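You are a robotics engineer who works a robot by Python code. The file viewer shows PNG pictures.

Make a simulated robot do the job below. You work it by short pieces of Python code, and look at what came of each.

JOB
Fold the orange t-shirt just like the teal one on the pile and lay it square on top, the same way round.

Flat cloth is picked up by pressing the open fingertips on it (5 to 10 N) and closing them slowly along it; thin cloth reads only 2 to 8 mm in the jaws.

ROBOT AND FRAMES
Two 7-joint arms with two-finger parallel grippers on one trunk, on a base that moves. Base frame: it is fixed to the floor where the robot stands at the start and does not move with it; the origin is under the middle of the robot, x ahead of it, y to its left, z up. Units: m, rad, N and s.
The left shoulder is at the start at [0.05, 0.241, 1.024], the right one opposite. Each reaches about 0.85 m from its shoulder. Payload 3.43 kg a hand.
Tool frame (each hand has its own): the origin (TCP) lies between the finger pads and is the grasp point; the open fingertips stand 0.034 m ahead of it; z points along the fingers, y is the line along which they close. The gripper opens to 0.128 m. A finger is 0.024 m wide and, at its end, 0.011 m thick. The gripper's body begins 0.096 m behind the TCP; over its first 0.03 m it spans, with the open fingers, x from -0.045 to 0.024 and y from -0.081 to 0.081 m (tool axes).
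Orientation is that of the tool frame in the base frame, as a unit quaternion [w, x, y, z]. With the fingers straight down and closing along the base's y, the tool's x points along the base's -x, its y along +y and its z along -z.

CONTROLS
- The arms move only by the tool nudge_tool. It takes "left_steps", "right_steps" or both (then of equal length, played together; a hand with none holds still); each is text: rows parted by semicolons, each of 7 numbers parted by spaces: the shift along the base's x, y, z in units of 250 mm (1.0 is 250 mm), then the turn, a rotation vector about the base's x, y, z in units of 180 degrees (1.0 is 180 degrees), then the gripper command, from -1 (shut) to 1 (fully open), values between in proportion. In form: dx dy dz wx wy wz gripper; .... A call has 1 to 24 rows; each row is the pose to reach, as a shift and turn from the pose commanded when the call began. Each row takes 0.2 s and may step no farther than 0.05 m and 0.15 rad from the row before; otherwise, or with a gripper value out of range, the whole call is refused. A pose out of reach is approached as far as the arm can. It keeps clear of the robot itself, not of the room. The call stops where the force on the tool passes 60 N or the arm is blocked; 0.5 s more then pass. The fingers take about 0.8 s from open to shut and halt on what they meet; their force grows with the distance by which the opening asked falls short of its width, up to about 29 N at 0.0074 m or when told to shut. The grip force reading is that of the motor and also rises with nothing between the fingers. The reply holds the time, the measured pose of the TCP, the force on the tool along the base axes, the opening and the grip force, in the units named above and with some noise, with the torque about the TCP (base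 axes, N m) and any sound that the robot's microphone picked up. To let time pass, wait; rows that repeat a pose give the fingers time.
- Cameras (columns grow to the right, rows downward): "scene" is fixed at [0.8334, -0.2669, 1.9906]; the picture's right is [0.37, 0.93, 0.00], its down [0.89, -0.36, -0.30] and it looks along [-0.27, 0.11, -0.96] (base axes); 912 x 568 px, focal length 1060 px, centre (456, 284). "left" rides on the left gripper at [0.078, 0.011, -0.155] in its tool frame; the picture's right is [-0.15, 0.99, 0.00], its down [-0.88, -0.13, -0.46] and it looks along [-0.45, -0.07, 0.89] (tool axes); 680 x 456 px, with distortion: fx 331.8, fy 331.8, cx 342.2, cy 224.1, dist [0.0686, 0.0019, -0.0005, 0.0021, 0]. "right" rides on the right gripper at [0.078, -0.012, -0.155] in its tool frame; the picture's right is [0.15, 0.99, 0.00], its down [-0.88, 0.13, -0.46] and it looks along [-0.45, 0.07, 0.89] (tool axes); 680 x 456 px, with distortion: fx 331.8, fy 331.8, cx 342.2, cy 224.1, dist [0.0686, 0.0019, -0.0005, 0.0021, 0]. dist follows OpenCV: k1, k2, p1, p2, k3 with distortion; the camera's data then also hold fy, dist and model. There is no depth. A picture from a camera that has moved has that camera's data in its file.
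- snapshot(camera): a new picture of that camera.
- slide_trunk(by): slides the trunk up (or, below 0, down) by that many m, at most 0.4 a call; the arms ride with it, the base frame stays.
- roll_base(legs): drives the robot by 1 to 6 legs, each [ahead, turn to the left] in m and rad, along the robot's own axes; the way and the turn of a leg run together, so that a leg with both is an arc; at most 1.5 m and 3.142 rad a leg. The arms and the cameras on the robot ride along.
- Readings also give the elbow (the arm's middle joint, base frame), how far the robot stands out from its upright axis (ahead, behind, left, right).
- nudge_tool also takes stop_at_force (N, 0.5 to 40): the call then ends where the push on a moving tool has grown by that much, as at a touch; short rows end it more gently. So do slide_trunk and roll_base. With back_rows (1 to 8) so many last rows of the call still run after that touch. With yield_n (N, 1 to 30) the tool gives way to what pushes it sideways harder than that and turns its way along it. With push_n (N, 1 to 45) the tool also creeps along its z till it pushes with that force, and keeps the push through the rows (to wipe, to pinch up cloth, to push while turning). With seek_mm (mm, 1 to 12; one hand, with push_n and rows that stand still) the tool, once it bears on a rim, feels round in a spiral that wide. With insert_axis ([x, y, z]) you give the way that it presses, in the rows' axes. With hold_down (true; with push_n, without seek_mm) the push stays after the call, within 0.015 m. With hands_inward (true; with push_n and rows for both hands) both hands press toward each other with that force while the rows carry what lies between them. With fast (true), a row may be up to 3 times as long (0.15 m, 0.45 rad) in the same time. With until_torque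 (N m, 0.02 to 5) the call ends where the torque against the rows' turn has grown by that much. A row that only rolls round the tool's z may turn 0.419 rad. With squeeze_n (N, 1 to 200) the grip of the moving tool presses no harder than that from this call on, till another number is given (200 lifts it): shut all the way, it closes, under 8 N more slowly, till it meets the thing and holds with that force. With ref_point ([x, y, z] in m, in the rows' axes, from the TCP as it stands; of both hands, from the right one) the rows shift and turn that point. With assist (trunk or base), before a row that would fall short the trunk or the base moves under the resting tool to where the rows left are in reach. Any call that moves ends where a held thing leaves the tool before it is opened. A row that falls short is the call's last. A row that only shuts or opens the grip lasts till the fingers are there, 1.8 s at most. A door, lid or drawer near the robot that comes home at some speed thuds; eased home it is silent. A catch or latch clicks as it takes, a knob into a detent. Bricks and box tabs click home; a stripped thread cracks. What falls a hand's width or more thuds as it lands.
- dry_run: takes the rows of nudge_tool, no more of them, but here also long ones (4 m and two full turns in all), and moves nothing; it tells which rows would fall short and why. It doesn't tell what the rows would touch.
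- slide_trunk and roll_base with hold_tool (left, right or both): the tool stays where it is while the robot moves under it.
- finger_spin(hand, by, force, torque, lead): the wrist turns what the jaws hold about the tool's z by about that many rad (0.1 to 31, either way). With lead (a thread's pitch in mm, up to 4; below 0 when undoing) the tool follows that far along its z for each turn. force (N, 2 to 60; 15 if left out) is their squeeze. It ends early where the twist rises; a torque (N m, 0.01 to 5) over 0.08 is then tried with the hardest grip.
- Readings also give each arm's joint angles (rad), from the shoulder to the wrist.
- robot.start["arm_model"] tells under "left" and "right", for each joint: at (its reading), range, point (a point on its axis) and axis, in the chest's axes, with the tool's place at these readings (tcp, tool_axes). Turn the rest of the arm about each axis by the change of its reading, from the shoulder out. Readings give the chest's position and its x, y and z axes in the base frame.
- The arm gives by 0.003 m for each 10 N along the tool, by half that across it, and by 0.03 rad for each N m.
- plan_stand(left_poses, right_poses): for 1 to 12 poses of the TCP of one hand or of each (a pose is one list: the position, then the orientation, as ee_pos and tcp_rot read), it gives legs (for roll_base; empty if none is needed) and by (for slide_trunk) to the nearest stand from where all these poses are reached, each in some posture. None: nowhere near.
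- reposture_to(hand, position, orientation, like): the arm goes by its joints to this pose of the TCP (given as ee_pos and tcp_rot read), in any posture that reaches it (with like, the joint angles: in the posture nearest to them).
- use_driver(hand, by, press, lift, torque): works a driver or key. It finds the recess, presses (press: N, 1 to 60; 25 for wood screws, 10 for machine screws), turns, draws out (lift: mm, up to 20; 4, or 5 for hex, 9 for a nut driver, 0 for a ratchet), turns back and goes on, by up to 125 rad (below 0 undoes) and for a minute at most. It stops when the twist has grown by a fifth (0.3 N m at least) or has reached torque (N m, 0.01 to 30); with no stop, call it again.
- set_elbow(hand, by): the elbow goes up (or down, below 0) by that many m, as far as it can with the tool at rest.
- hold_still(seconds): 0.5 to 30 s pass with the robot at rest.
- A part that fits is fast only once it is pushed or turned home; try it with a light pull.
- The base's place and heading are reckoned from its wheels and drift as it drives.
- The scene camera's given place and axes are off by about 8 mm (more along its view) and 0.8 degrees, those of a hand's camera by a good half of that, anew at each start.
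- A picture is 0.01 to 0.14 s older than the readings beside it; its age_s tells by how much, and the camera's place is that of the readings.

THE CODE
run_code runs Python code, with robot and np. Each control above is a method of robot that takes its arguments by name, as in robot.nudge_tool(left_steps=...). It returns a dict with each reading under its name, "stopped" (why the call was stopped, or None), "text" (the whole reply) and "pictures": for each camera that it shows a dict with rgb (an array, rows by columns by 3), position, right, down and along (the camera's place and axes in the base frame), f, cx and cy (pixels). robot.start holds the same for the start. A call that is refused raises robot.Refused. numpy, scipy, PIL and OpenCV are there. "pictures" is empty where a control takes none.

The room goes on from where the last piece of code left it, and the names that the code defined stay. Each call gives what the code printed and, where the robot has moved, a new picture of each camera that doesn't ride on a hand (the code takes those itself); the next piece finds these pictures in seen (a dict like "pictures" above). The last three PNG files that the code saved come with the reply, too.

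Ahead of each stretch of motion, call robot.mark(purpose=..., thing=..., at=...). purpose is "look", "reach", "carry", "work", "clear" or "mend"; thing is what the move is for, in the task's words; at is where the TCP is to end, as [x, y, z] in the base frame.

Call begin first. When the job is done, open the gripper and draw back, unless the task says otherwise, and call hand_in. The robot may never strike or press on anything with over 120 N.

Request:
begin()

```text
The code runs in /workdir/runs/start0.
time_s: 0.0
left_ee_pos: [0.435, 0.0687, 1.0519]
left_tcp_rot: [0.0, 0.0, 1.0, -0.001]
left_wrist_force: [0.0, 0.0, 0.0]
left_torque: [0.0, 0.0, 0.0]
left_width: 0.128
left_grip_force: 0.0
left_joint angles: [2.37, 0.291, -1.873, 1.372, -0.82, 1.695, -2.131]
left_elbow: [0.265, 0.312, 1.237]
right_ee_pos: [0.3146, -0.1999, 1.0527]
right_tcp_rot: [0.0, 0.001, 1.0, 0.0]
right_wrist_force: [0.0, 0.0, 0.0]
right_torque: [0.0, 0.0, 0.0]
right_width: 0.128
right_grip_force: 0.1
right_joint angles: [-0.456, 2.347, 1.166, 1.946, -0.728, 1.726, -2.084]
right_elbow: [0.158, -0.45, 1.227]
trunk travel left (down, up): [-0.195, 0.206]
robot x, y, heading: [0.001, 0.0017, 0.001]
stands out: [0.48, 0.28, 0.38, 0.52]
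chest position: [0.0, -0.0001, 1.024]
chest axes: [[1.0, 0.0, 0.0], [0.0, 1.0, 0.0], [0.0, 0.0, 1.0]]
at 0 s; pictures: scene
```

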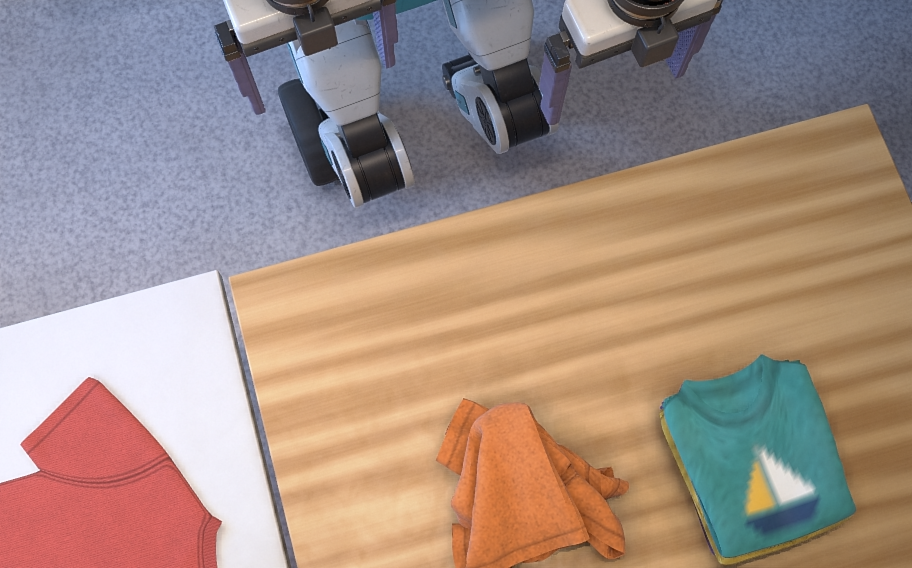

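```python
from PIL import Image
import cv2, json
print(robot.start.keys())
for k,v in robot.start.items():
    if k not in ('pictures','text'): print(k, v)
def snap(cam, name=None, scale=1):
    r = robot.snapshot(camera=cam)
    p = r['pictures'][cam]
    im = Image.fromarray(p['rgb'])
    if scale!=1: im = im.resize((int(im.width*scale), int(im.height*scale)), Image.LANCZOS)
    im.save(name or f'{cam}.png')
    return p
pl = snap('left', scale=1.5); pr = snap('right', scale=1.5); ps = snap('scene', scale=2)
for p in (pl,pr,ps):
    print({k:v for k,v in p.items() if k!='rgb'})
```

```text
dict_keys(['stopped', 'text', 'time_s', 'left_ee_pos', 'left_tcp_rot', 'left_wrist_force', 'left_torque', 'left_width', 'left_grip_force', 'left_joint angles', 'left_elbow', 'right_ee_pos', 'right_tcp_rot', 'right_wrist_force', 'right_torque', 'right_width', 'right_grip_force', 'right_joint angles', 'right_elbow', 'trunk travel left (down, up)', 'robot x, y, heading', 'stands out', 'chest position', 'chest axes', 'pictures', 'arm_model'])
stopped None
time_s 0.0
left_ee_pos [0.435, 0.0687, 1.0519]
left_tcp_rot [0.0, 0.0, 1.0, -0.001]
left_wrist_force [0.0, 0.0, 0.0]
left_torque [0.0, 0.0, 0.0]
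left_width 0.128
left_grip_force 0.0
left_joint angles [2.37, 0.291, -1.873, 1.372, -0.82, 1.695, -2.131]
left_elbow [0.265, 0.312, 1.237]
right_ee_pos [0.3146, -0.1999, 1.0527]
right_tcp_rot [0.0, 0.001, 1.0, 0.0]
right_wrist_force [0.0, 0.0, 0.0]
right_torque [0.0, 0.0, 0.0]
right_width 0.128
right_grip_force 0.1
right_joint angles [-0.456, 2.347, 1.166, 1.946, -0.728, 1.726, -2.084]
right_elbow [0.158, -0.45, 1.227]
trunk travel left (down, up) [-0.195, 0.206]
robot x, y, heading [0.001, 0.0017, 0.001]
stands out [0.48, 0.28, 0.38, 0.52]
chest position [0.0, -0.0001, 1.024]
chest axes [[1.0, 0.0, 0.0], [0.0, 1.0, 0.0], [0.0, 0.0, 1.0]]
arm_model {'left': {'at': [2.37103, 0.29077, -1.87326, 1.37148, -0.82065, 1.69506, -2.13192], 'range': [[-1.15192, 2.96706], [-0.40143, 2.56563], [-2.56563, 2.56563], [0.03491, 2.51327], [-2.86234, 2.86234], [-2.00713, 2.00713], [-3.00197, 3.00197]], 'point': [[0.05, 0.1768, 0.0], [0.05, 0.2412, 0.0], [0.1121, 0.2678, 0.0639], [0.265, 0.3117, 0.2129], [0.3272, 0.2403, 0.2384], [0.435, 0.069, 0.2639], [0.435, 0.069, 0.2089]], 'axis': [[0.0, -1.0, 0.0], [-0.7175, 0.0, 0.6966], [-0.6674, -0.2866, -0.6874], [0.6254, 0.2854, -0.7262], [-0.5284, 0.8397, -0.1251], [0.8464, 0.5326, -0.0006], [-0.0002, 0.0013, 1.0]], 'slides': [False, False, False, False, False, False, False], 'tcp': [0.435, 0.0687, 0.0279], 'tool_axes': [[-1.0, -0.0006, -0.0002], [-0.0006, 1.0, -0.0013], [0.0002, -0.0013, -1.0]]}, 'right': {'at': [-0.45605, 2.3466, 1.16536, 1.94587, -0.7285, 1.72683, -2.08322], 'range': [[-1.15192, 2.96706], [-0.40143, 2.56563], [-2.56563, 2.56563], [0.03491, 2.51327], [-2.86234, 2.86234], [-2.00713, 2.00713], [-3.00197, 3.00197]], 'point': [[0.05, -0.1767, 0.0], [0.05, -0.2411, 0.0], [0.0787, -0.3075, 0.0585], [0.1585, -0.4496, 0.2032], [0.2155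, -0.3755, 0.2329], [0.3145, -0.2, 0.2648], [0.3145, -0.2, 0.2098]], 'axis': [[0.0, -1.0, 0.0], [-0.8978, 0.0, 0.4404], [0.3084, -0.7138, 0.6288], [-0.701, 0.2762, 0.6575], [0.4853, 0.8603, 0.156], [-0.871, 0.4913, -0.0001], [0.0003, 0.0004, -1.0]], 'slides': [False, False, False, False, False, False, False], 'tcp': [0.3146, -0.1999, 0.0288], 'tool_axes': [[-1.0, 0.0012, -0.0003], [0.0012, 1.0, 0.0004], [0.0003, 0.0004, -1.0]]}}
{'position': array([0.3578, 0.0798, 1.208 ]), 'right': array([ 0.1465,  0.9892, -0.0018]), 'down': array([ 0.8799, -0.1296,  0.457 ]), 'along': array([ 0.4519, -0.0685, -0.8895]), 'f': 331.8, 'cx': 342.2, 'cy': 224.1, 'fy': 331.8, 'dist': array([ 0.0686,  0.0019, -0.0005,  0.0021,  0.    ]), 'model': 'radial', 'age_s': 0.135}
{'position': array([ 0.2356, -0.2118,  1.2081]), 'right': array([-1.445e-01,  9.895e-01, -2.000e-04]), 'down': array([0.8801, 0.1286, 0.4569]), 'along': array([ 0.4521,  0.0659, -0.8895]), 'f': 331.8, 'cx': 342.2, 'cy': 224.1, 'fy': 331.8, 'dist': array([ 0.0686,  0.0019, -0.0005,  0.0021,  0.    ]), 'model': 'radial', 'age_s': 0.11}
{'position': array([ 0.8334, -0.2669,  1.9906]), 'right': array([0.3729, 0.9279, 0.    ]), 'down': array([ 0.8863, -0.3562, -0.296 ]), 'along': array([-0.2747,  0.1104, -0.9552]), 'f': 1059.9, 'cx': 456.0, 'cy': 284.0, 'age_s': 0.12}
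at 0 s; pictures: left.png, right.png, scene.png
```

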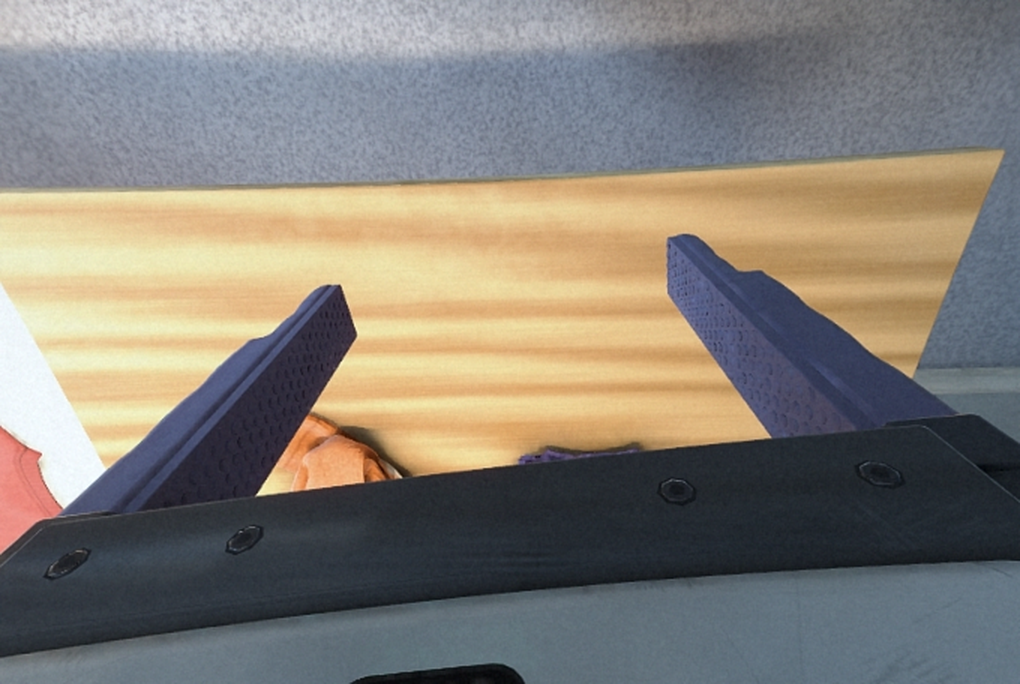

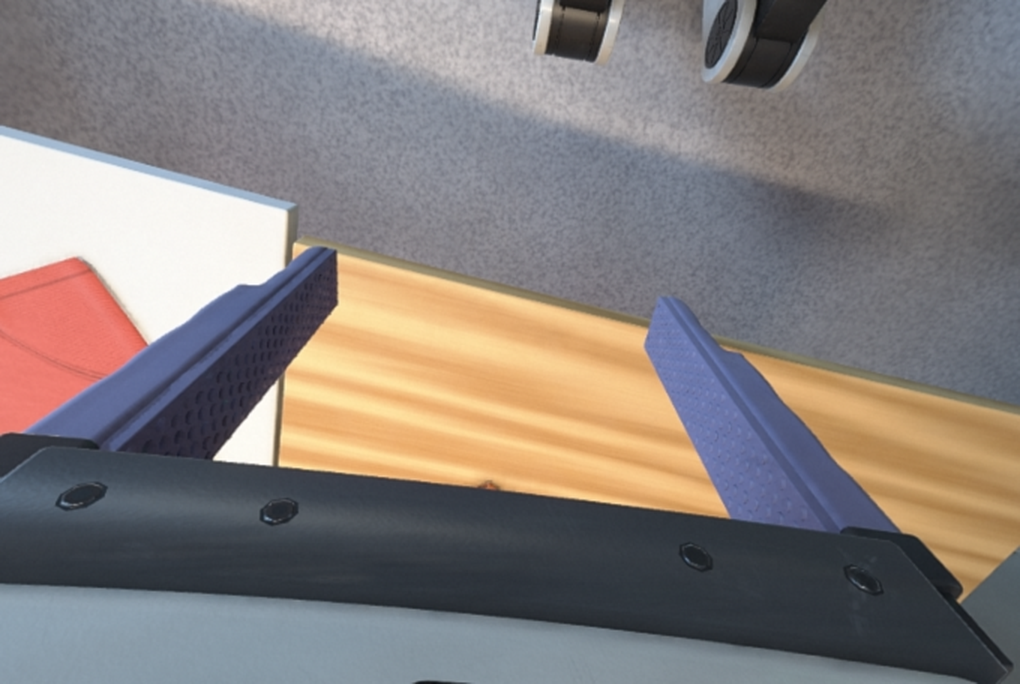

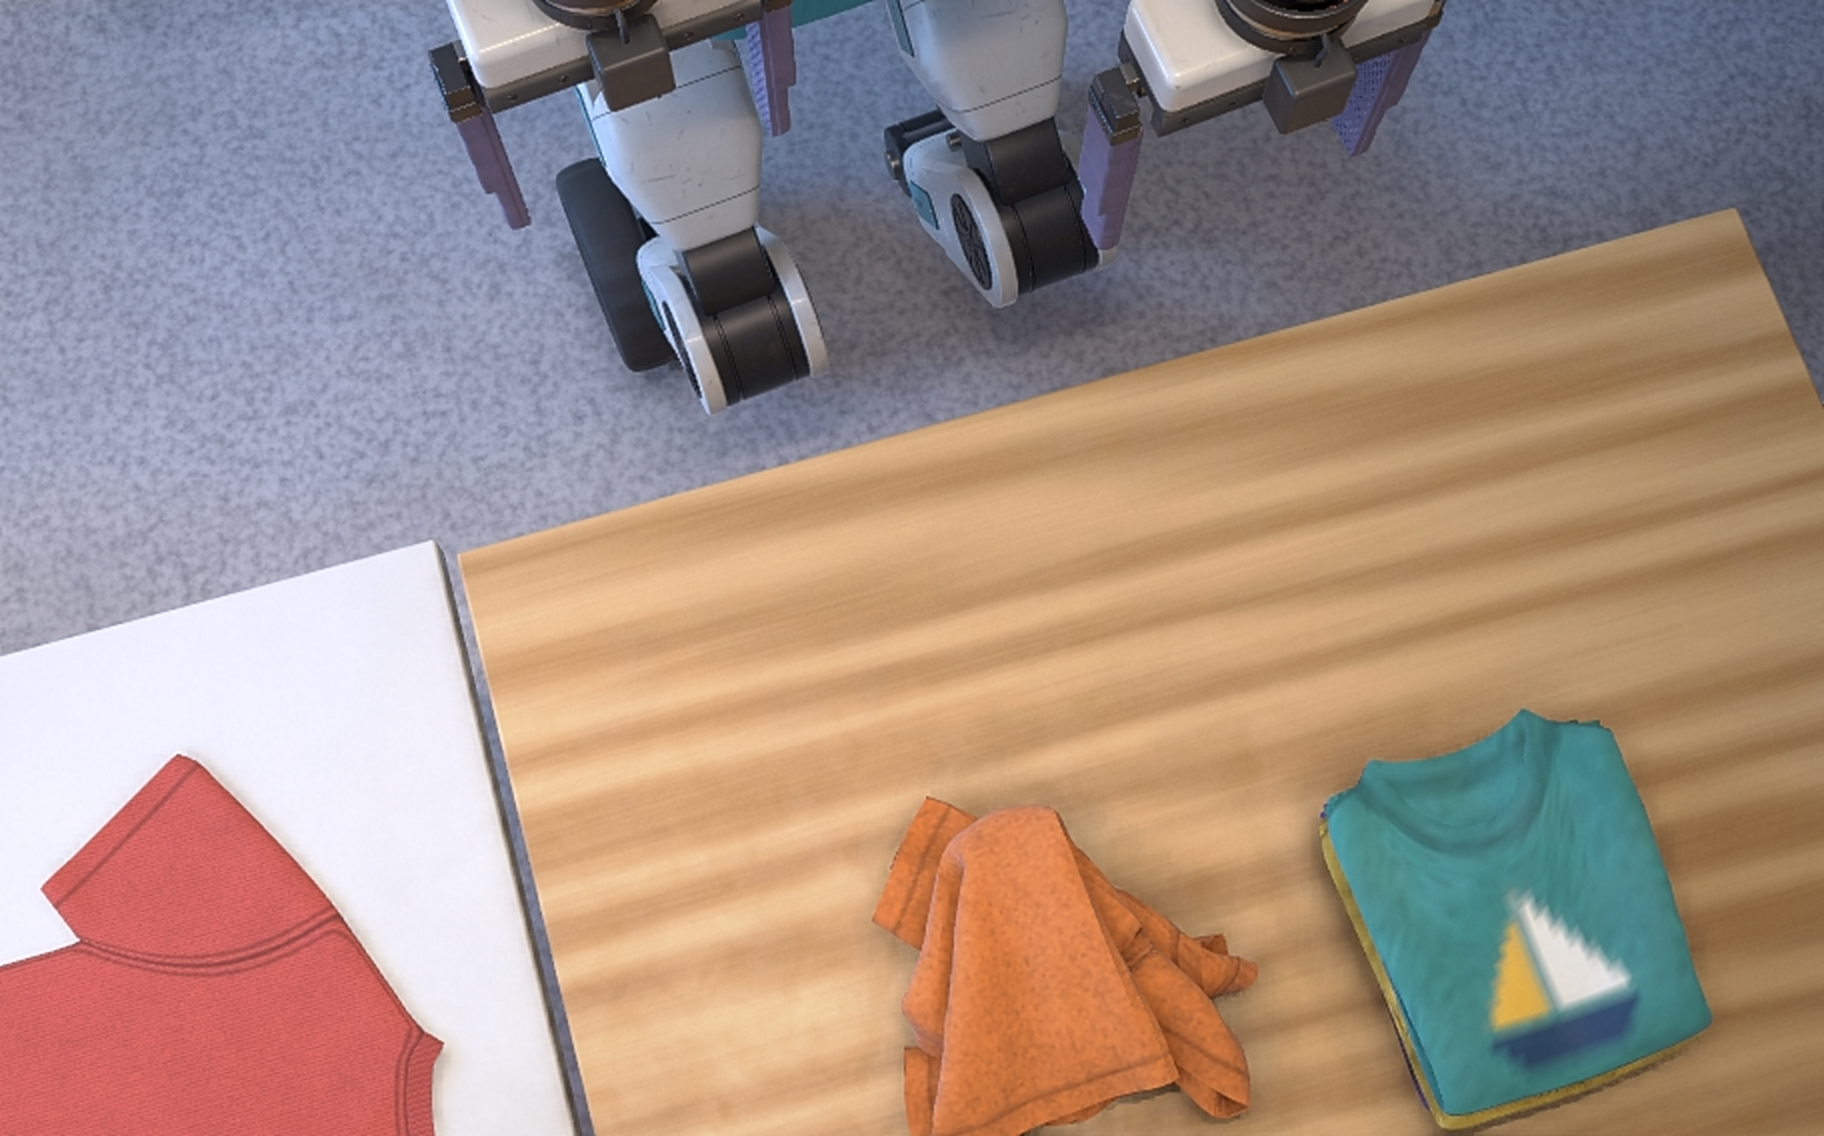

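```python
def ray(p,u,v):
    fy = p.get('fy',p['f'])
    if 'dist' in p and p['dist'] is not None:
        K=np.array([[p['f'],0,p['cx']],[0,fy,p['cy']],[0,0,1]])
        xy=cv2.undistortPoints(np.array([[[u,v]]],float),K,np.array(p['dist'],float))[0,0]
    else:
        xy=np.array([(u-p['cx'])/p['f'],(v-p['cy'])/fy])
    d=np.array(p['along'])+xy[0]*np.array(p['right'])+xy[1]*np.array(p['down'])
    return np.array(p['position'],float), d/np.linalg.norm(d)
def onz(p,u,v,z):
    o,d=ray(p,u,v); return o+d*(z-o[2])/d[2]
def tri(*obs):
    A=np.zeros((3,3));b=np.zeros(3);rs=[]
    for p,u,v in obs:
        o,d=ray(p,u,v);M=np.eye(3)-np.outer(d,d);A+=M;b+=M@o;rs.append((o,M))
    X=np.linalg.solve(A,b)
    return X,[float(np.linalg.norm(M@(X-o))) for o,M in rs]
def proj(p,X):
    X=np.asarray(X,float); D=X-np.array(p['position'])
    z=D@np.array(p['along']);x=D@np.array(p['right'])/z;y=D@np.array(p['down'])/z
    if 'dist' in p and p['dist'] is not None:
        k1,k2,p1,p2,k3=p['dist'];r2=x*x+y*y;s=1+k1*r2+k2*r2**2+k3*r2**3
        x,y=x*s+2*p1*x*y+p2*(r2+2*x*x), y*s+p1*(r2+2*y*y)+2*p2*x*y
    return np.stack([p['f']*x+p['cx'],p.get('fy',p['f'])*y+p['cy']],-1)
print(tri((ps,868,104.5),(pl,1003/1.5,151/1.5)))
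print(tri((ps,229.5,277),(pr,294/1.5,243/1.5)))
print(tri((ps,217,270.5),(pr,292/1.5,210/1.5)))
print(tri((ps,90,377),(pr,78/1.5,257/1.5)))
print(tri((ps,221,521),(pl,41/1.5,453/1.5)))
Image.fromarray(ps['rgb'][340:568,420:660]).resize((1200,1140),Image.BICUBIC).save('a.png')
Image.fromarray(ps['rgb'][340:568,640:880]).resize((1200,1140),Image.BICUBIC).save('b.png')
```

```text
(array([0.46674804, 0.4288692 , 0.79852209]), [0.003827213741702874, 0.003827213741702674])
(array([ 0.38338717, -0.37407077,  0.800284  ]), [0.00038941049532394145, 0.0003894104953239979])
(array([ 0.36220364, -0.38547312,  0.77685624]), [0.0018871246862703426, 0.0018871246862704886])
(array([ 0.4320644 , -0.56365782,  0.77848269]), [0.0015440165271448207, 0.0015440165271446852])
(array([ 0.64487031, -0.47479046,  0.76825532]), [0.0024402098671536965, 0.002440209867153481])
at 0 s; pictures: a.png, b.png
```

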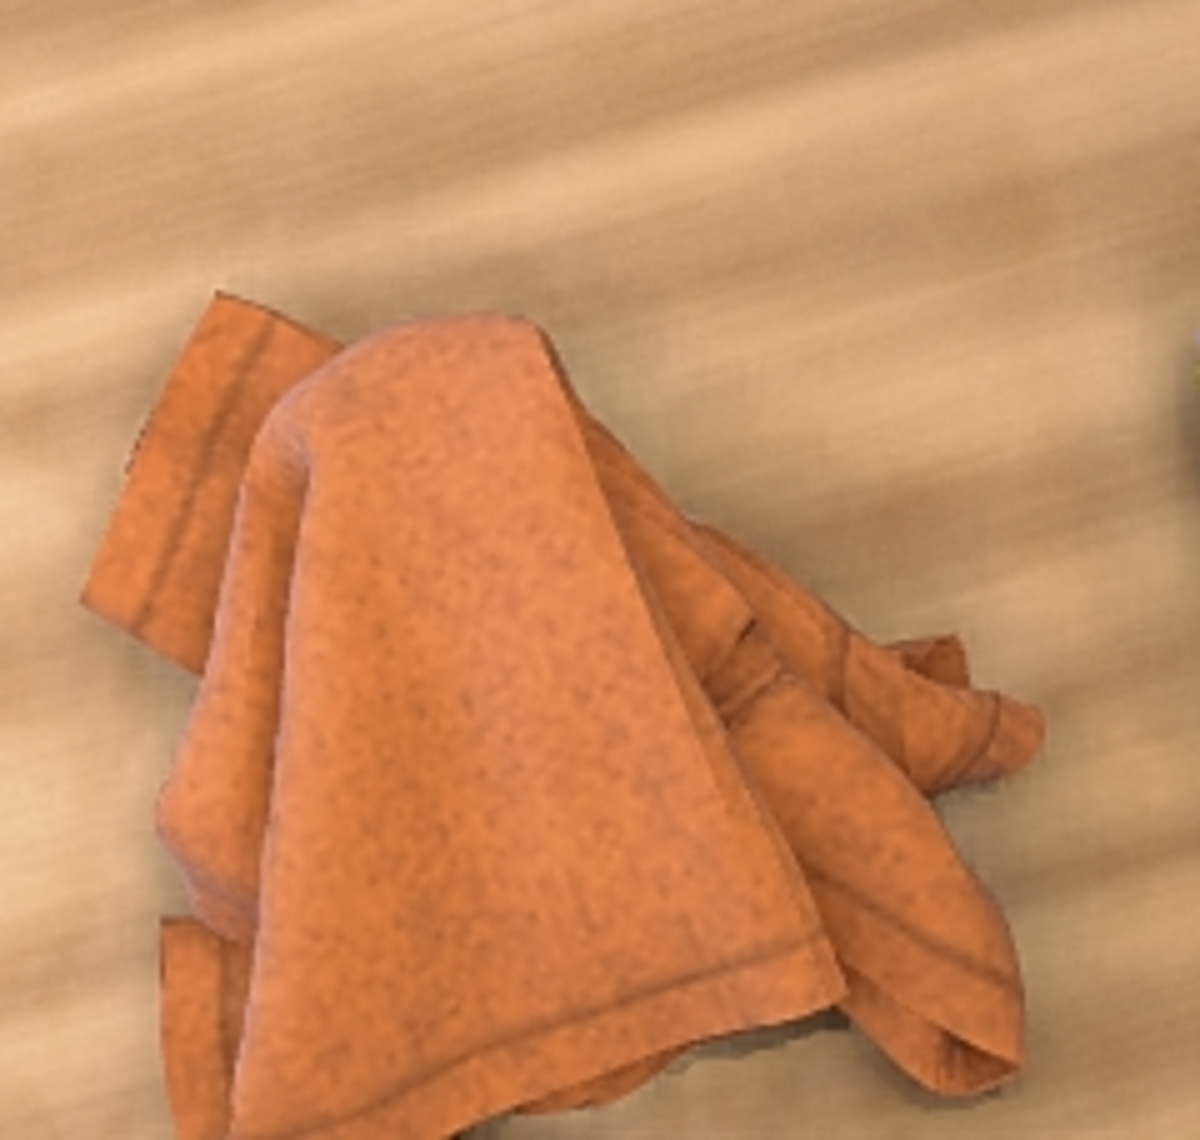

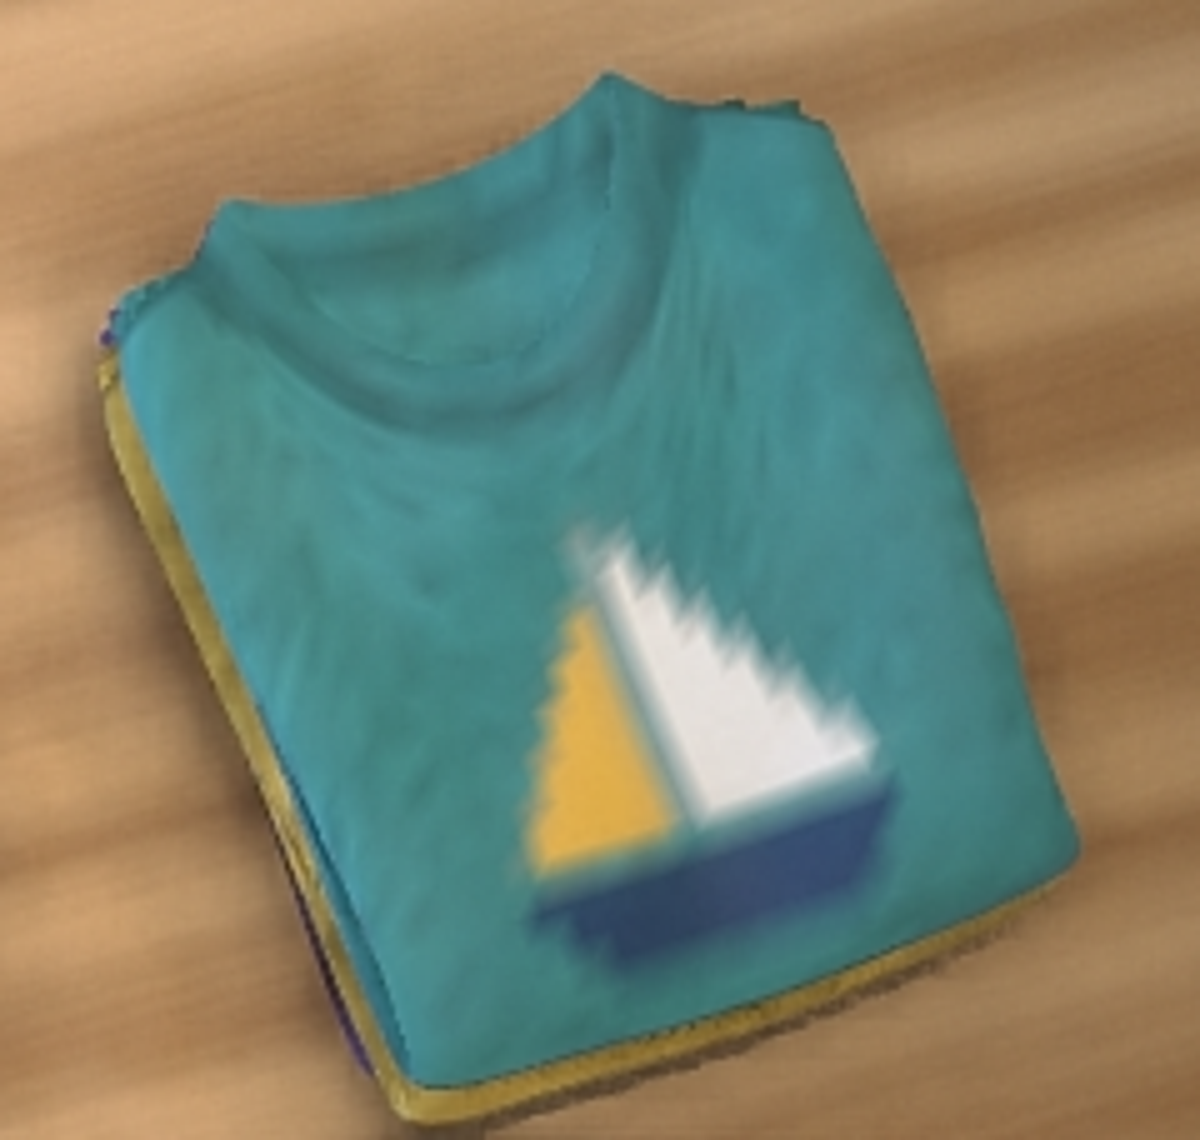

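```python
from PIL import ImageDraw
ZT=0.79
def ortho(p,z=None,xr=(0.3,1.0),yr=(-0.5,0.5),res=0.0008,grid=0.05,name='o.png',marks=None):
    z=ZT if z is None else z
    xs=np.arange(xr[1],xr[0],-res); ys=np.arange(yr[1],yr[0],-res)
    Y,X=np.meshgrid(ys,xs)
    P=np.stack([X,Y,np.full_like(X,z)],-1)
    uv=proj(p,P).astype(np.float32)
    im=cv2.remap(p['rgb'],uv[...,0],uv[...,1],cv2.INTER_CUBIC)
    I=Image.fromarray(im); d=ImageDraw.Draw(I,'RGBA')
    if grid:
        for x in np.arange(np.ceil(xr[0]/grid)*grid,xr[1],grid):
            r=(xr[1]-x)/res; d.line([(0,r),(I.width,r)],fill=(0,0,0,50)); d.text((2,r-11),f'{x:.2f}',fill=(0,0,255,255))
        for y in np.arange(np.ceil(yr[0]/grid)*grid,yr[1],grid):
            c=(yr[1]-y)/res; d.line([(c,0),(c,I.height)],fill=(0,0,0,50)); d.text((c+2,2),f'{y:.2f}',fill=(0,0,255,255))
    for m in marks or []:
        c=(yr[1]-m[1])/res;r=(xr[1]-m[0])/res; d.ellipse([c-4,r-4,c+4,r+4],outline=(255,0,255,255),width=2)
    if name: I.save(name)
    return im
ortho(ps,xr=(0.2,1.0),yr=(-0.8,0.55),res=0.001)
ortho(pl,xr=(0.2,1.0),yr=(-0.8,0.55),res=0.001,name='o2.png')
```

```text
at 0 s; pictures: o.png, o2.png
```

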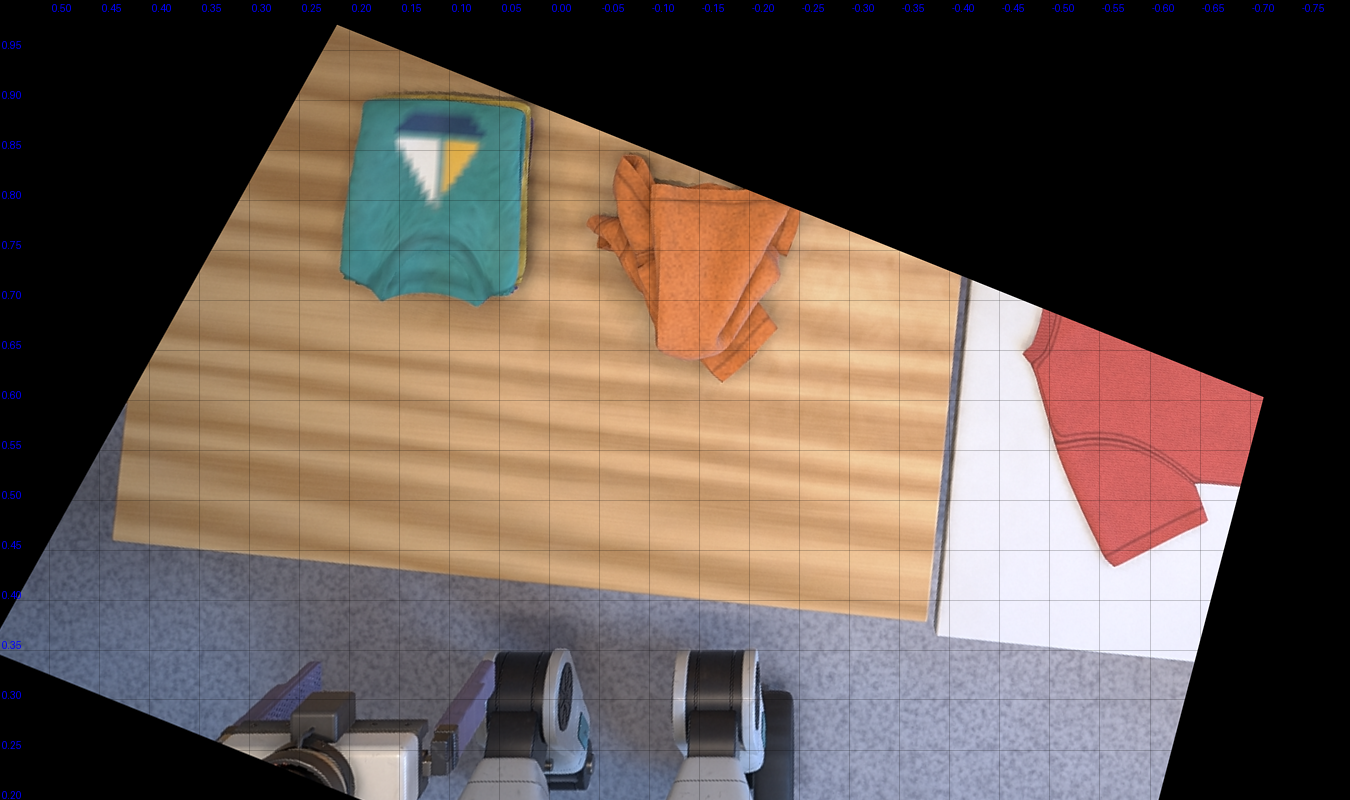

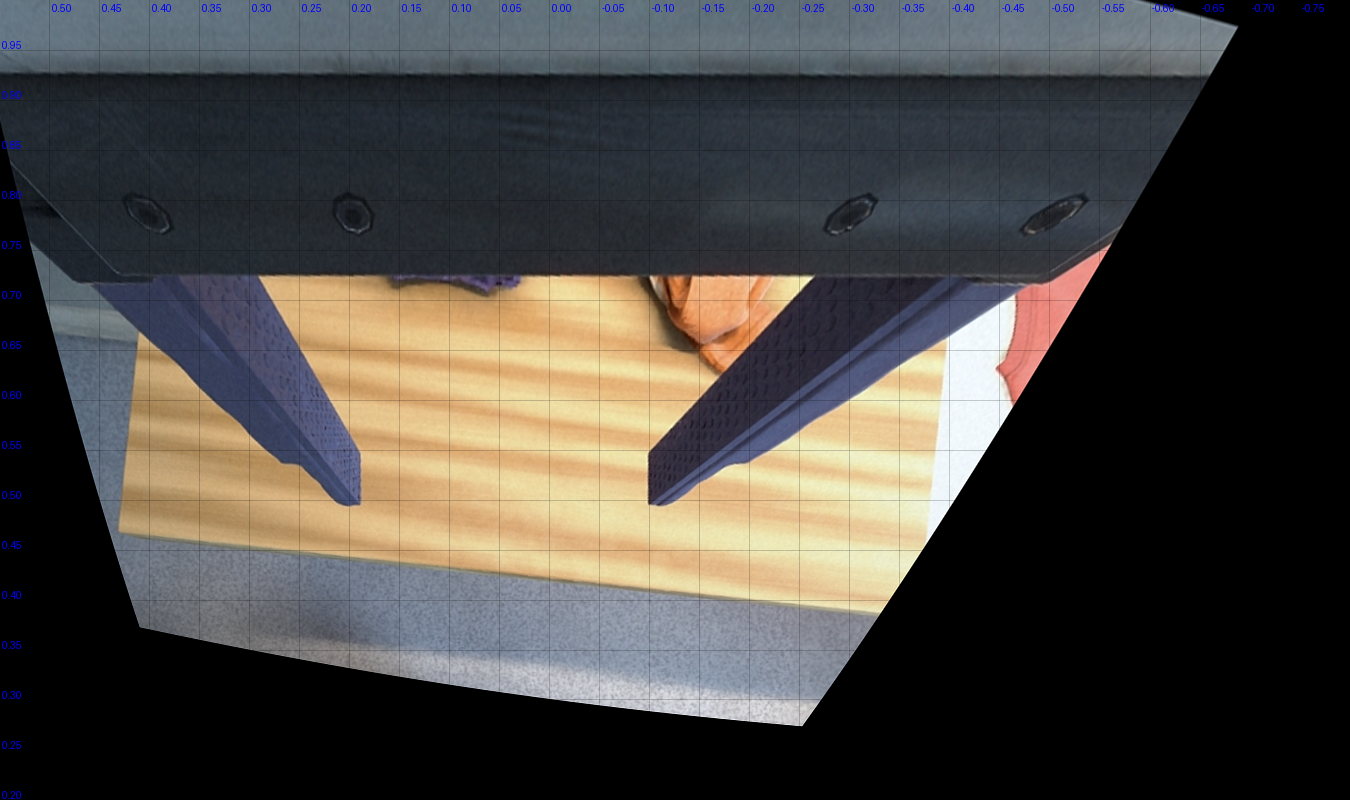

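```python
Image.fromarray(ps['rgb'][0:240,240:600]).resize((1440,960),Image.BICUBIC).save('a.png')
Image.fromarray(pr['rgb'][0:120,320:600]).resize((1400,600),Image.BICUBIC).save('b.png')
print(tri((ps,497,122),(pr,718/1.5,35/1.5)))
print(tri((ps,382,199),(pr,573/1.5,58/1.5)))
qd=[0,0,1,0]
print(robot.plan_stand(left_poses=[[0.81,-0.10,0.83]+qd,[0.85,0.19,0.9]+qd,[0.47,0.0,0.83]+qd], right_poses=[[0.78,-0.24,0.83]+qd,[0.85,0.04,0.9]+qd,[0.45,-0.3,0.83]+qd]))
```

```text
(array([0.14800092, 0.06999541, 0.40002314]), [0.014431620528268688, 0.01443162052826872])
(array([ 0.20402473, -0.13791824,  0.41466843]), [0.003468109264779579, 0.0034681092647795234])
{'stopped': None, 'text': 'legs: None\nby: None', 'legs': None, 'by': None, 'pictures': {}}
at 0 s; pictures: scene, a.png, b.png
```

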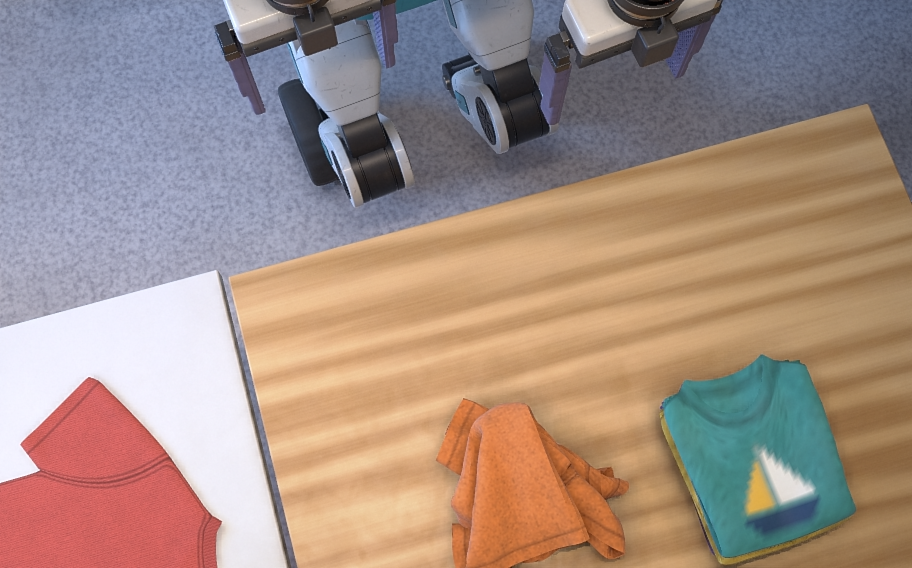

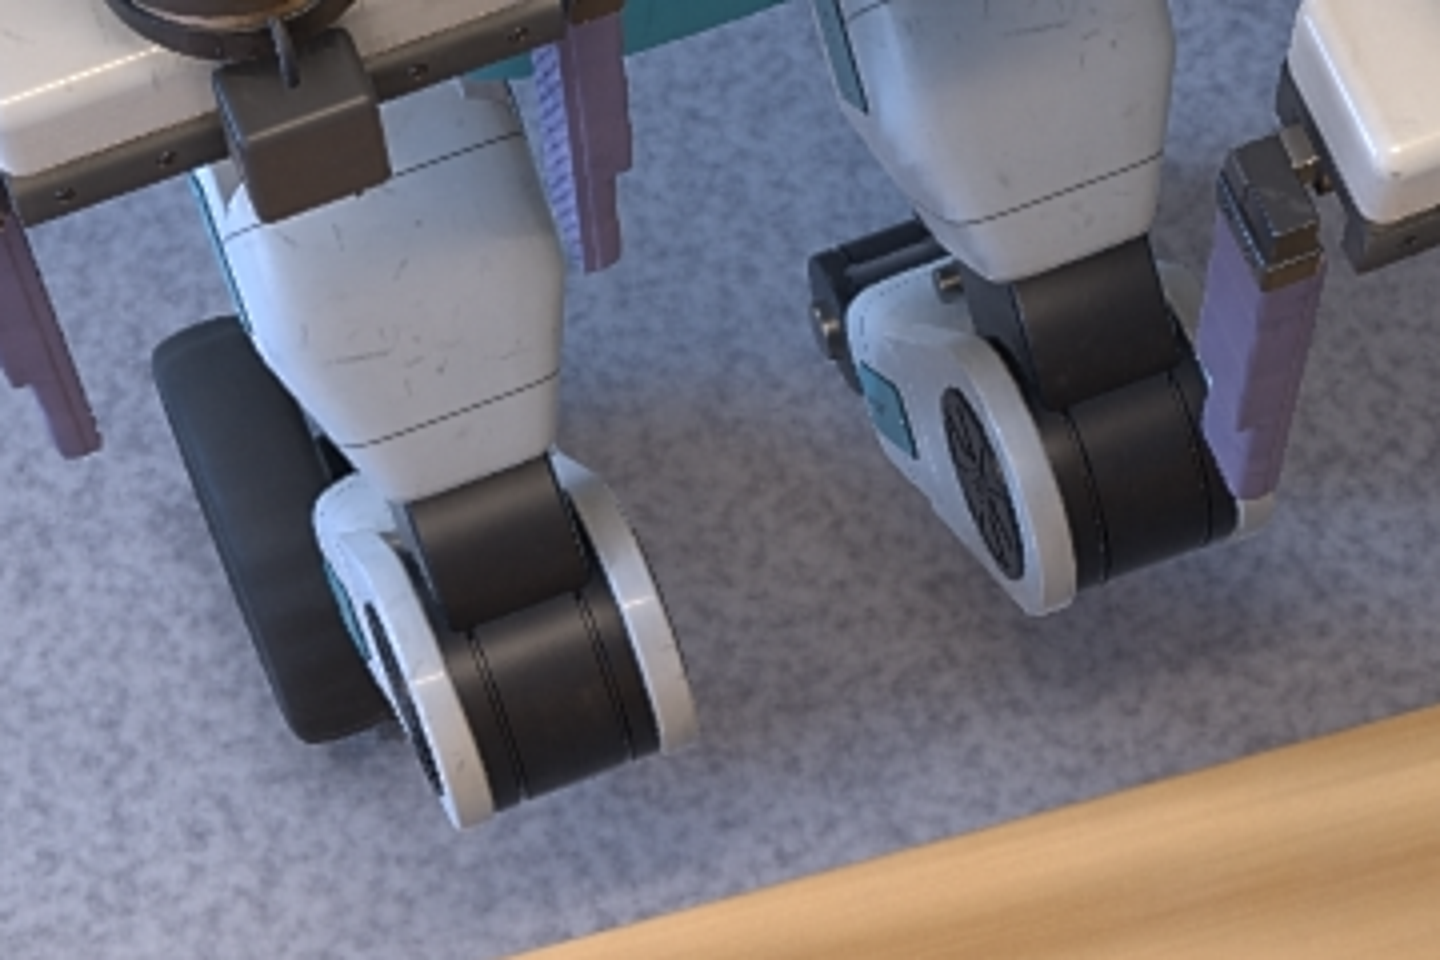

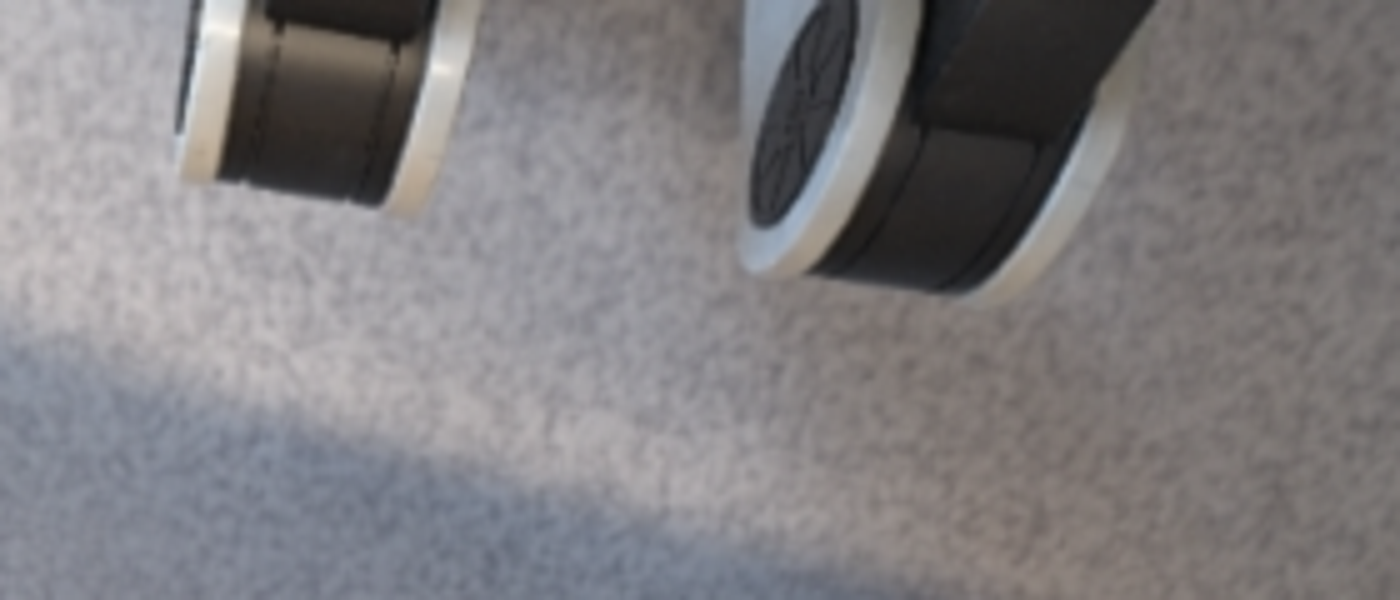

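```python
from scipy.spatial.transform import Rotation as Rot
from scipy.optimize import least_squares
AM=robot.start['arm_model']
def fk(side,q):
    m=AM[side]; R=np.eye(3); t=np.zeros(3); pts=[]
    for i in range(7):
        a=np.array(m['axis'][i]);a=a/np.linalg.norm(a);p=np.array(m['point'][i])
        pts.append(R@p+t)
        Ri=Rot.from_rotvec(a*(q[i]-m['at'][i])).as_matrix()
        t=R@(p-Ri@p)+t; R=R@Ri
    return R@np.array(m['tcp'])+t, R@np.array(m['tool_axes']).T, pts
for s in ('left','right'):
    p,R,pts=fk(s,robot.start[s+'_joint angles']); print(p,R.round(2)); 
    print(np.linalg.norm(pts[3]-pts[1]),np.linalg.norm(pts[5]-pts[3]),np.linalg.norm(p-pts[5]))
for L,Rr in [([[0.81,-0.10,0.83]+qd],None),(None,[[0.78,-0.24,0.83]+qd]),([[0.85,0.12,0.9]+qd],None),([[0.95,0.12,0.83]+qd],None),([[0.81,-0.08,0.83]+qd],[[0.78,-0.28,0.83]+qd]),(None,[[0.75,0.04,0.9]+qd])]:
    kw={}
    if L: kw['left_poses']=L
    if Rr: kw['right_poses']=Rr
    print(kw, robot.plan_stand(**kw)['text'])
```

```text
[0.43478274 0.06860529 0.02748669] [[-1. -0. -0.]
 [-0.  1. -0.]
 [ 0. -0. -1.]]
0.3106793519663014 0.3006730608493924 0.23600019066503225
[ 0.31452845 -0.1995169   0.02889916] [[-1. -0.  0.]
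 [-0.  1.  0.]
 [-0.  0. -1.]]
0.3107004021719992 0.30071701149703 0.2360000423710615
{'left_poses': [[0.81, -0.1, 0.83, 0, 0, 1, 0]]} legs: [[0.0, -0.785], [0.3182, 0.0], [0.0, 0.524]]
by: 0.0
{'right_poses': [[0.78, -0.24, 0.83, 0, 0, 1, 0]]} legs: [[0.225, 0.0], [0.0, 0.262]]
by: 0.0
{'left_poses': [[0.85, 0.12, 0.9, 0, 0, 1, 0]]} legs: [[0.225, 0.0], [0.0, -0.524]]
by: 0.0
{'left_poses': [[0.95, 0.12, 0.83, 0, 0, 1, 0]]} legs: [[0.0, 0.588], [0.2704, 0.0], [0.0, -2.159]]
by: 0.0
{'left_poses': [[0.81, -0.08, 0.83, 0, 0, 1, 0]], 'right_poses': [[0.78, -0.28, 0.83, 0, 0, 1, 0]]} legs: [[0.0, -0.588], [0.2704, 0.0], [0.0, 0.588]]
by: 0.0
{'right_poses': [[0.75, 0.04, 0.9, 0, 0, 1, 0]]} legs: [[0.0, 0.785], [0.3182, 0.0], [0.0, -0.785]]
by: 0.0
at 0 s; pictures: scene
```

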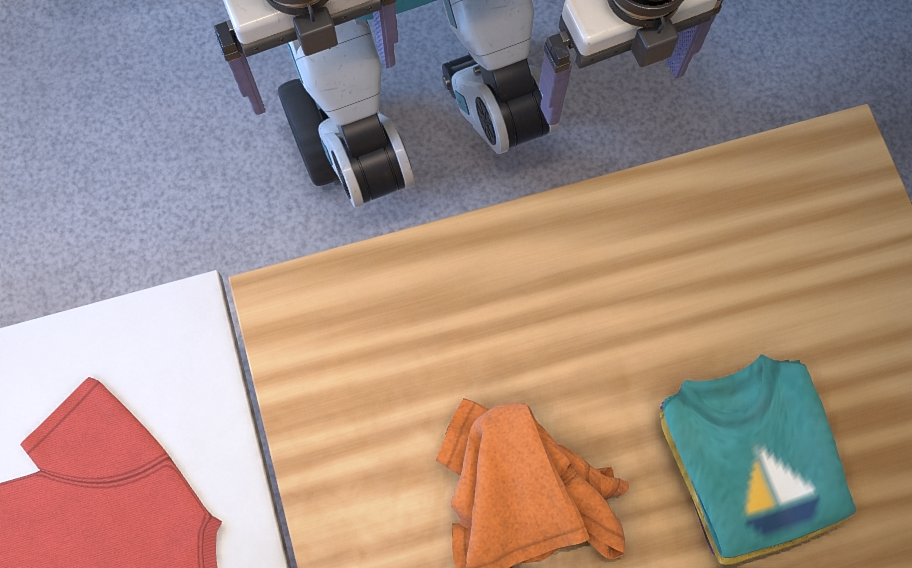

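```python
def brief(r):
    for k in ('stopped','time_s','left_ee_pos','left_tcp_rot','left_wrist_force','left_width','left_grip_force','left_elbow','right_ee_pos','right_tcp_rot','right_wrist_force','right_width','right_grip_force','right_elbow','robot x, y, heading','chest position'):
        if k in r: print(k,r[k],end=' | ')
    print()
robot.mark(purpose='reach',thing='orange t-shirt',at=[0.66,-0.04,1.05])
r=robot.roll_base(legs=[[0.11,-0.45],[0.115,0.35]])
print(r['text'])
S=r
pl = snap('left', scale=1.5); pr = snap('right', scale=1.5)
```

```text
time_s: 3.0
left_ee_pos: [0.6533, -0.037, 1.0518]
left_tcp_rot: [0.0, 0.058, 0.998, -0.001]
left_wrist_force: [-0.2, 0.3, -1.7]
left_torque: [0.03, 0.1, 0.03]
left_width: 0.128
left_grip_force: 0.1
left_joint angles: [2.37, 0.291, -1.871, 1.372, -0.822, 1.696, -2.131]
left_elbow: [0.513, 0.224, 1.237]
right_ee_pos: [0.503, -0.2898, 1.053]
right_tcp_rot: [0.0, 0.058, 0.998, 0.0]
right_wrist_force: [0.5, -0.9, -0.6]
right_torque: [0.25, 0.13, 0.14]
right_width: 0.128
right_grip_force: 0.0
right_joint angles: [-0.456, 2.347, 1.164, 1.944, -0.728, 1.728, -2.084]
right_elbow: [0.319, -0.52, 1.227]
trunk travel left (down, up): [-0.195, 0.206]
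robot x, y, heading: [0.2104, -0.0536, -0.111]
stands out: [0.48, 0.28, 0.38, 0.52]
chest position: [0.2135, -0.0551, 1.024]
chest axes: [[0.9934, -0.1149, -0.0001], [0.1149, 0.9934, -0.0001], [0.0001, 0.0001, 1.0]]
at 3 s; pictures: scene, left.png, right.png
```

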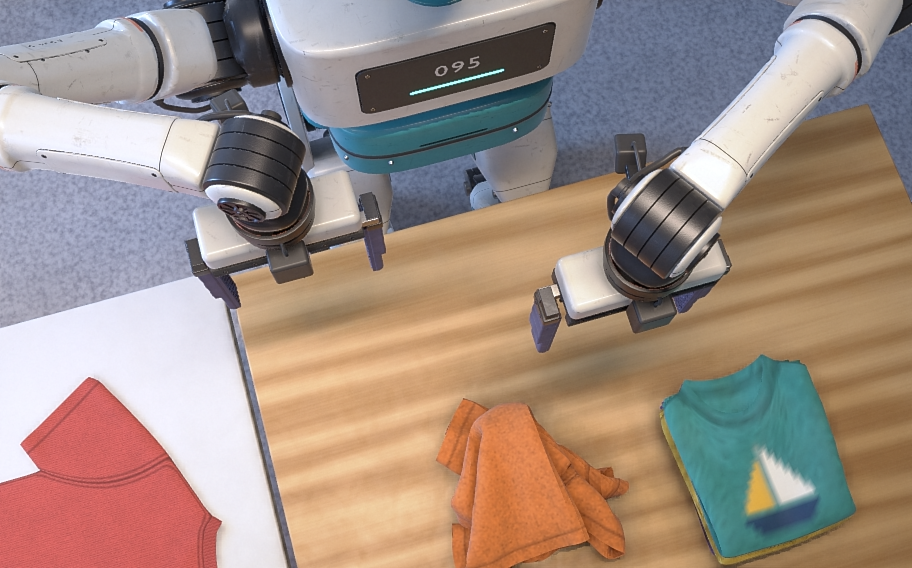

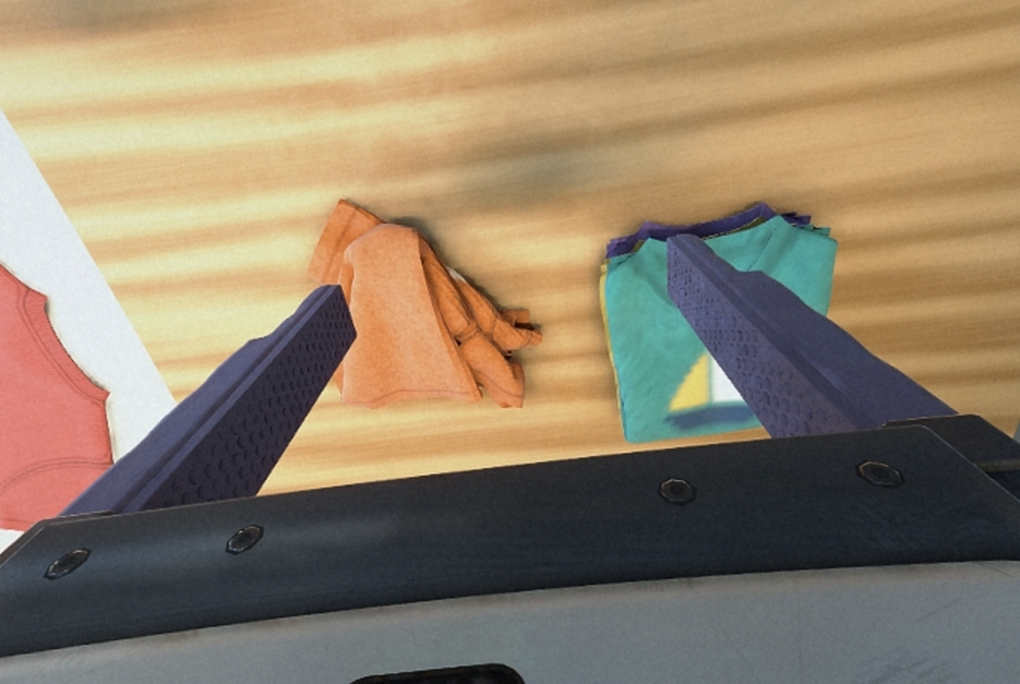

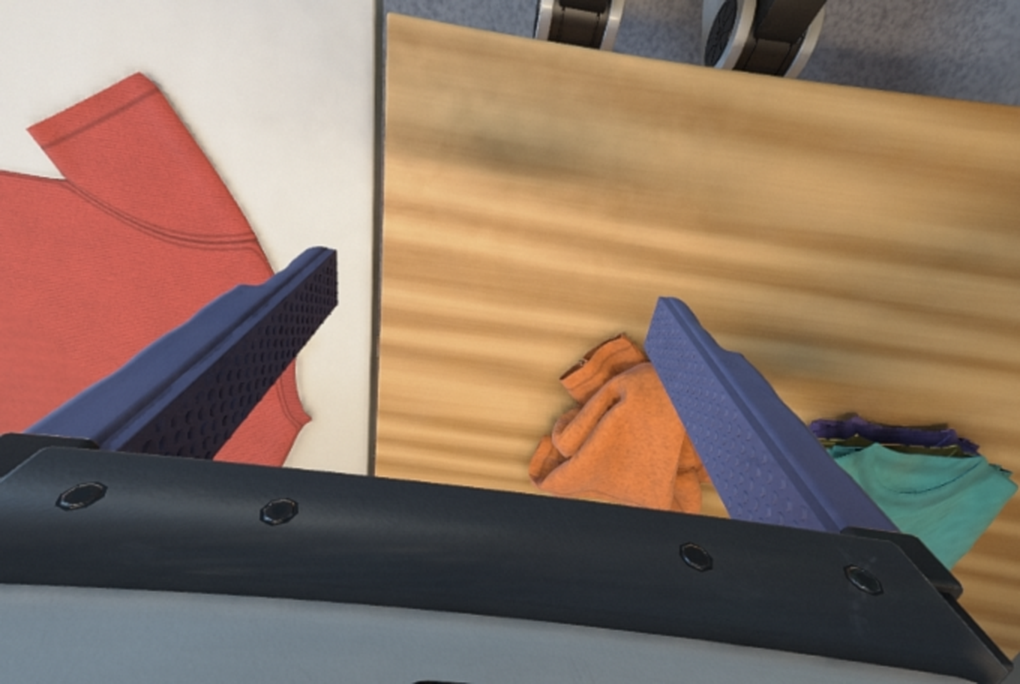

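```python
def avgsnap(cam,n=4):
    ims=[]
    for i in range(n):
        p=robot.snapshot(camera=cam)['pictures'][cam]; ims.append(p['rgb'].astype(float))
    p=dict(p); p['rgb']=np.clip(np.mean(ims,0),0,255).astype(np.uint8); return p
def crop(p,u0,v0,u1,v1,s,name,tick=20):
    I=Image.fromarray(p['rgb'][v0:v1,u0:u1]).resize((int((u1-u0)*s),int((v1-v0)*s)),Image.BICUBIC)
    d=ImageDraw.Draw(I,'RGBA')
    for u in range((u0//tick+1)*tick,u1,tick):
        x=(u-u0+0.5)*s; d.line([(x,0),(x,8)],fill=(0,0,255,255)); d.text((x+2,8),str(u),fill=(0,0,255,255))
    for v in range((v0//tick+1)*tick,v1,tick):
        y=(v-v0+0.5)*s; d.line([(0,y),(8,y)],fill=(0,0,255,255)); d.text((10,y-5),str(v),fill=(0,0,255,255))
    I.save(name)
pl1=avgsnap('left');pr1=avgsnap('right');ps1=avgsnap('scene')
crop(pl1,190,120,380,290,6,'a.png'); crop(pr1,340,210,490,350,8,'b.png'); crop(pr1,520,260,680,390,8,'c.png')
```

```text
at 3 s; pictures: a.png, b.png, c.png
```

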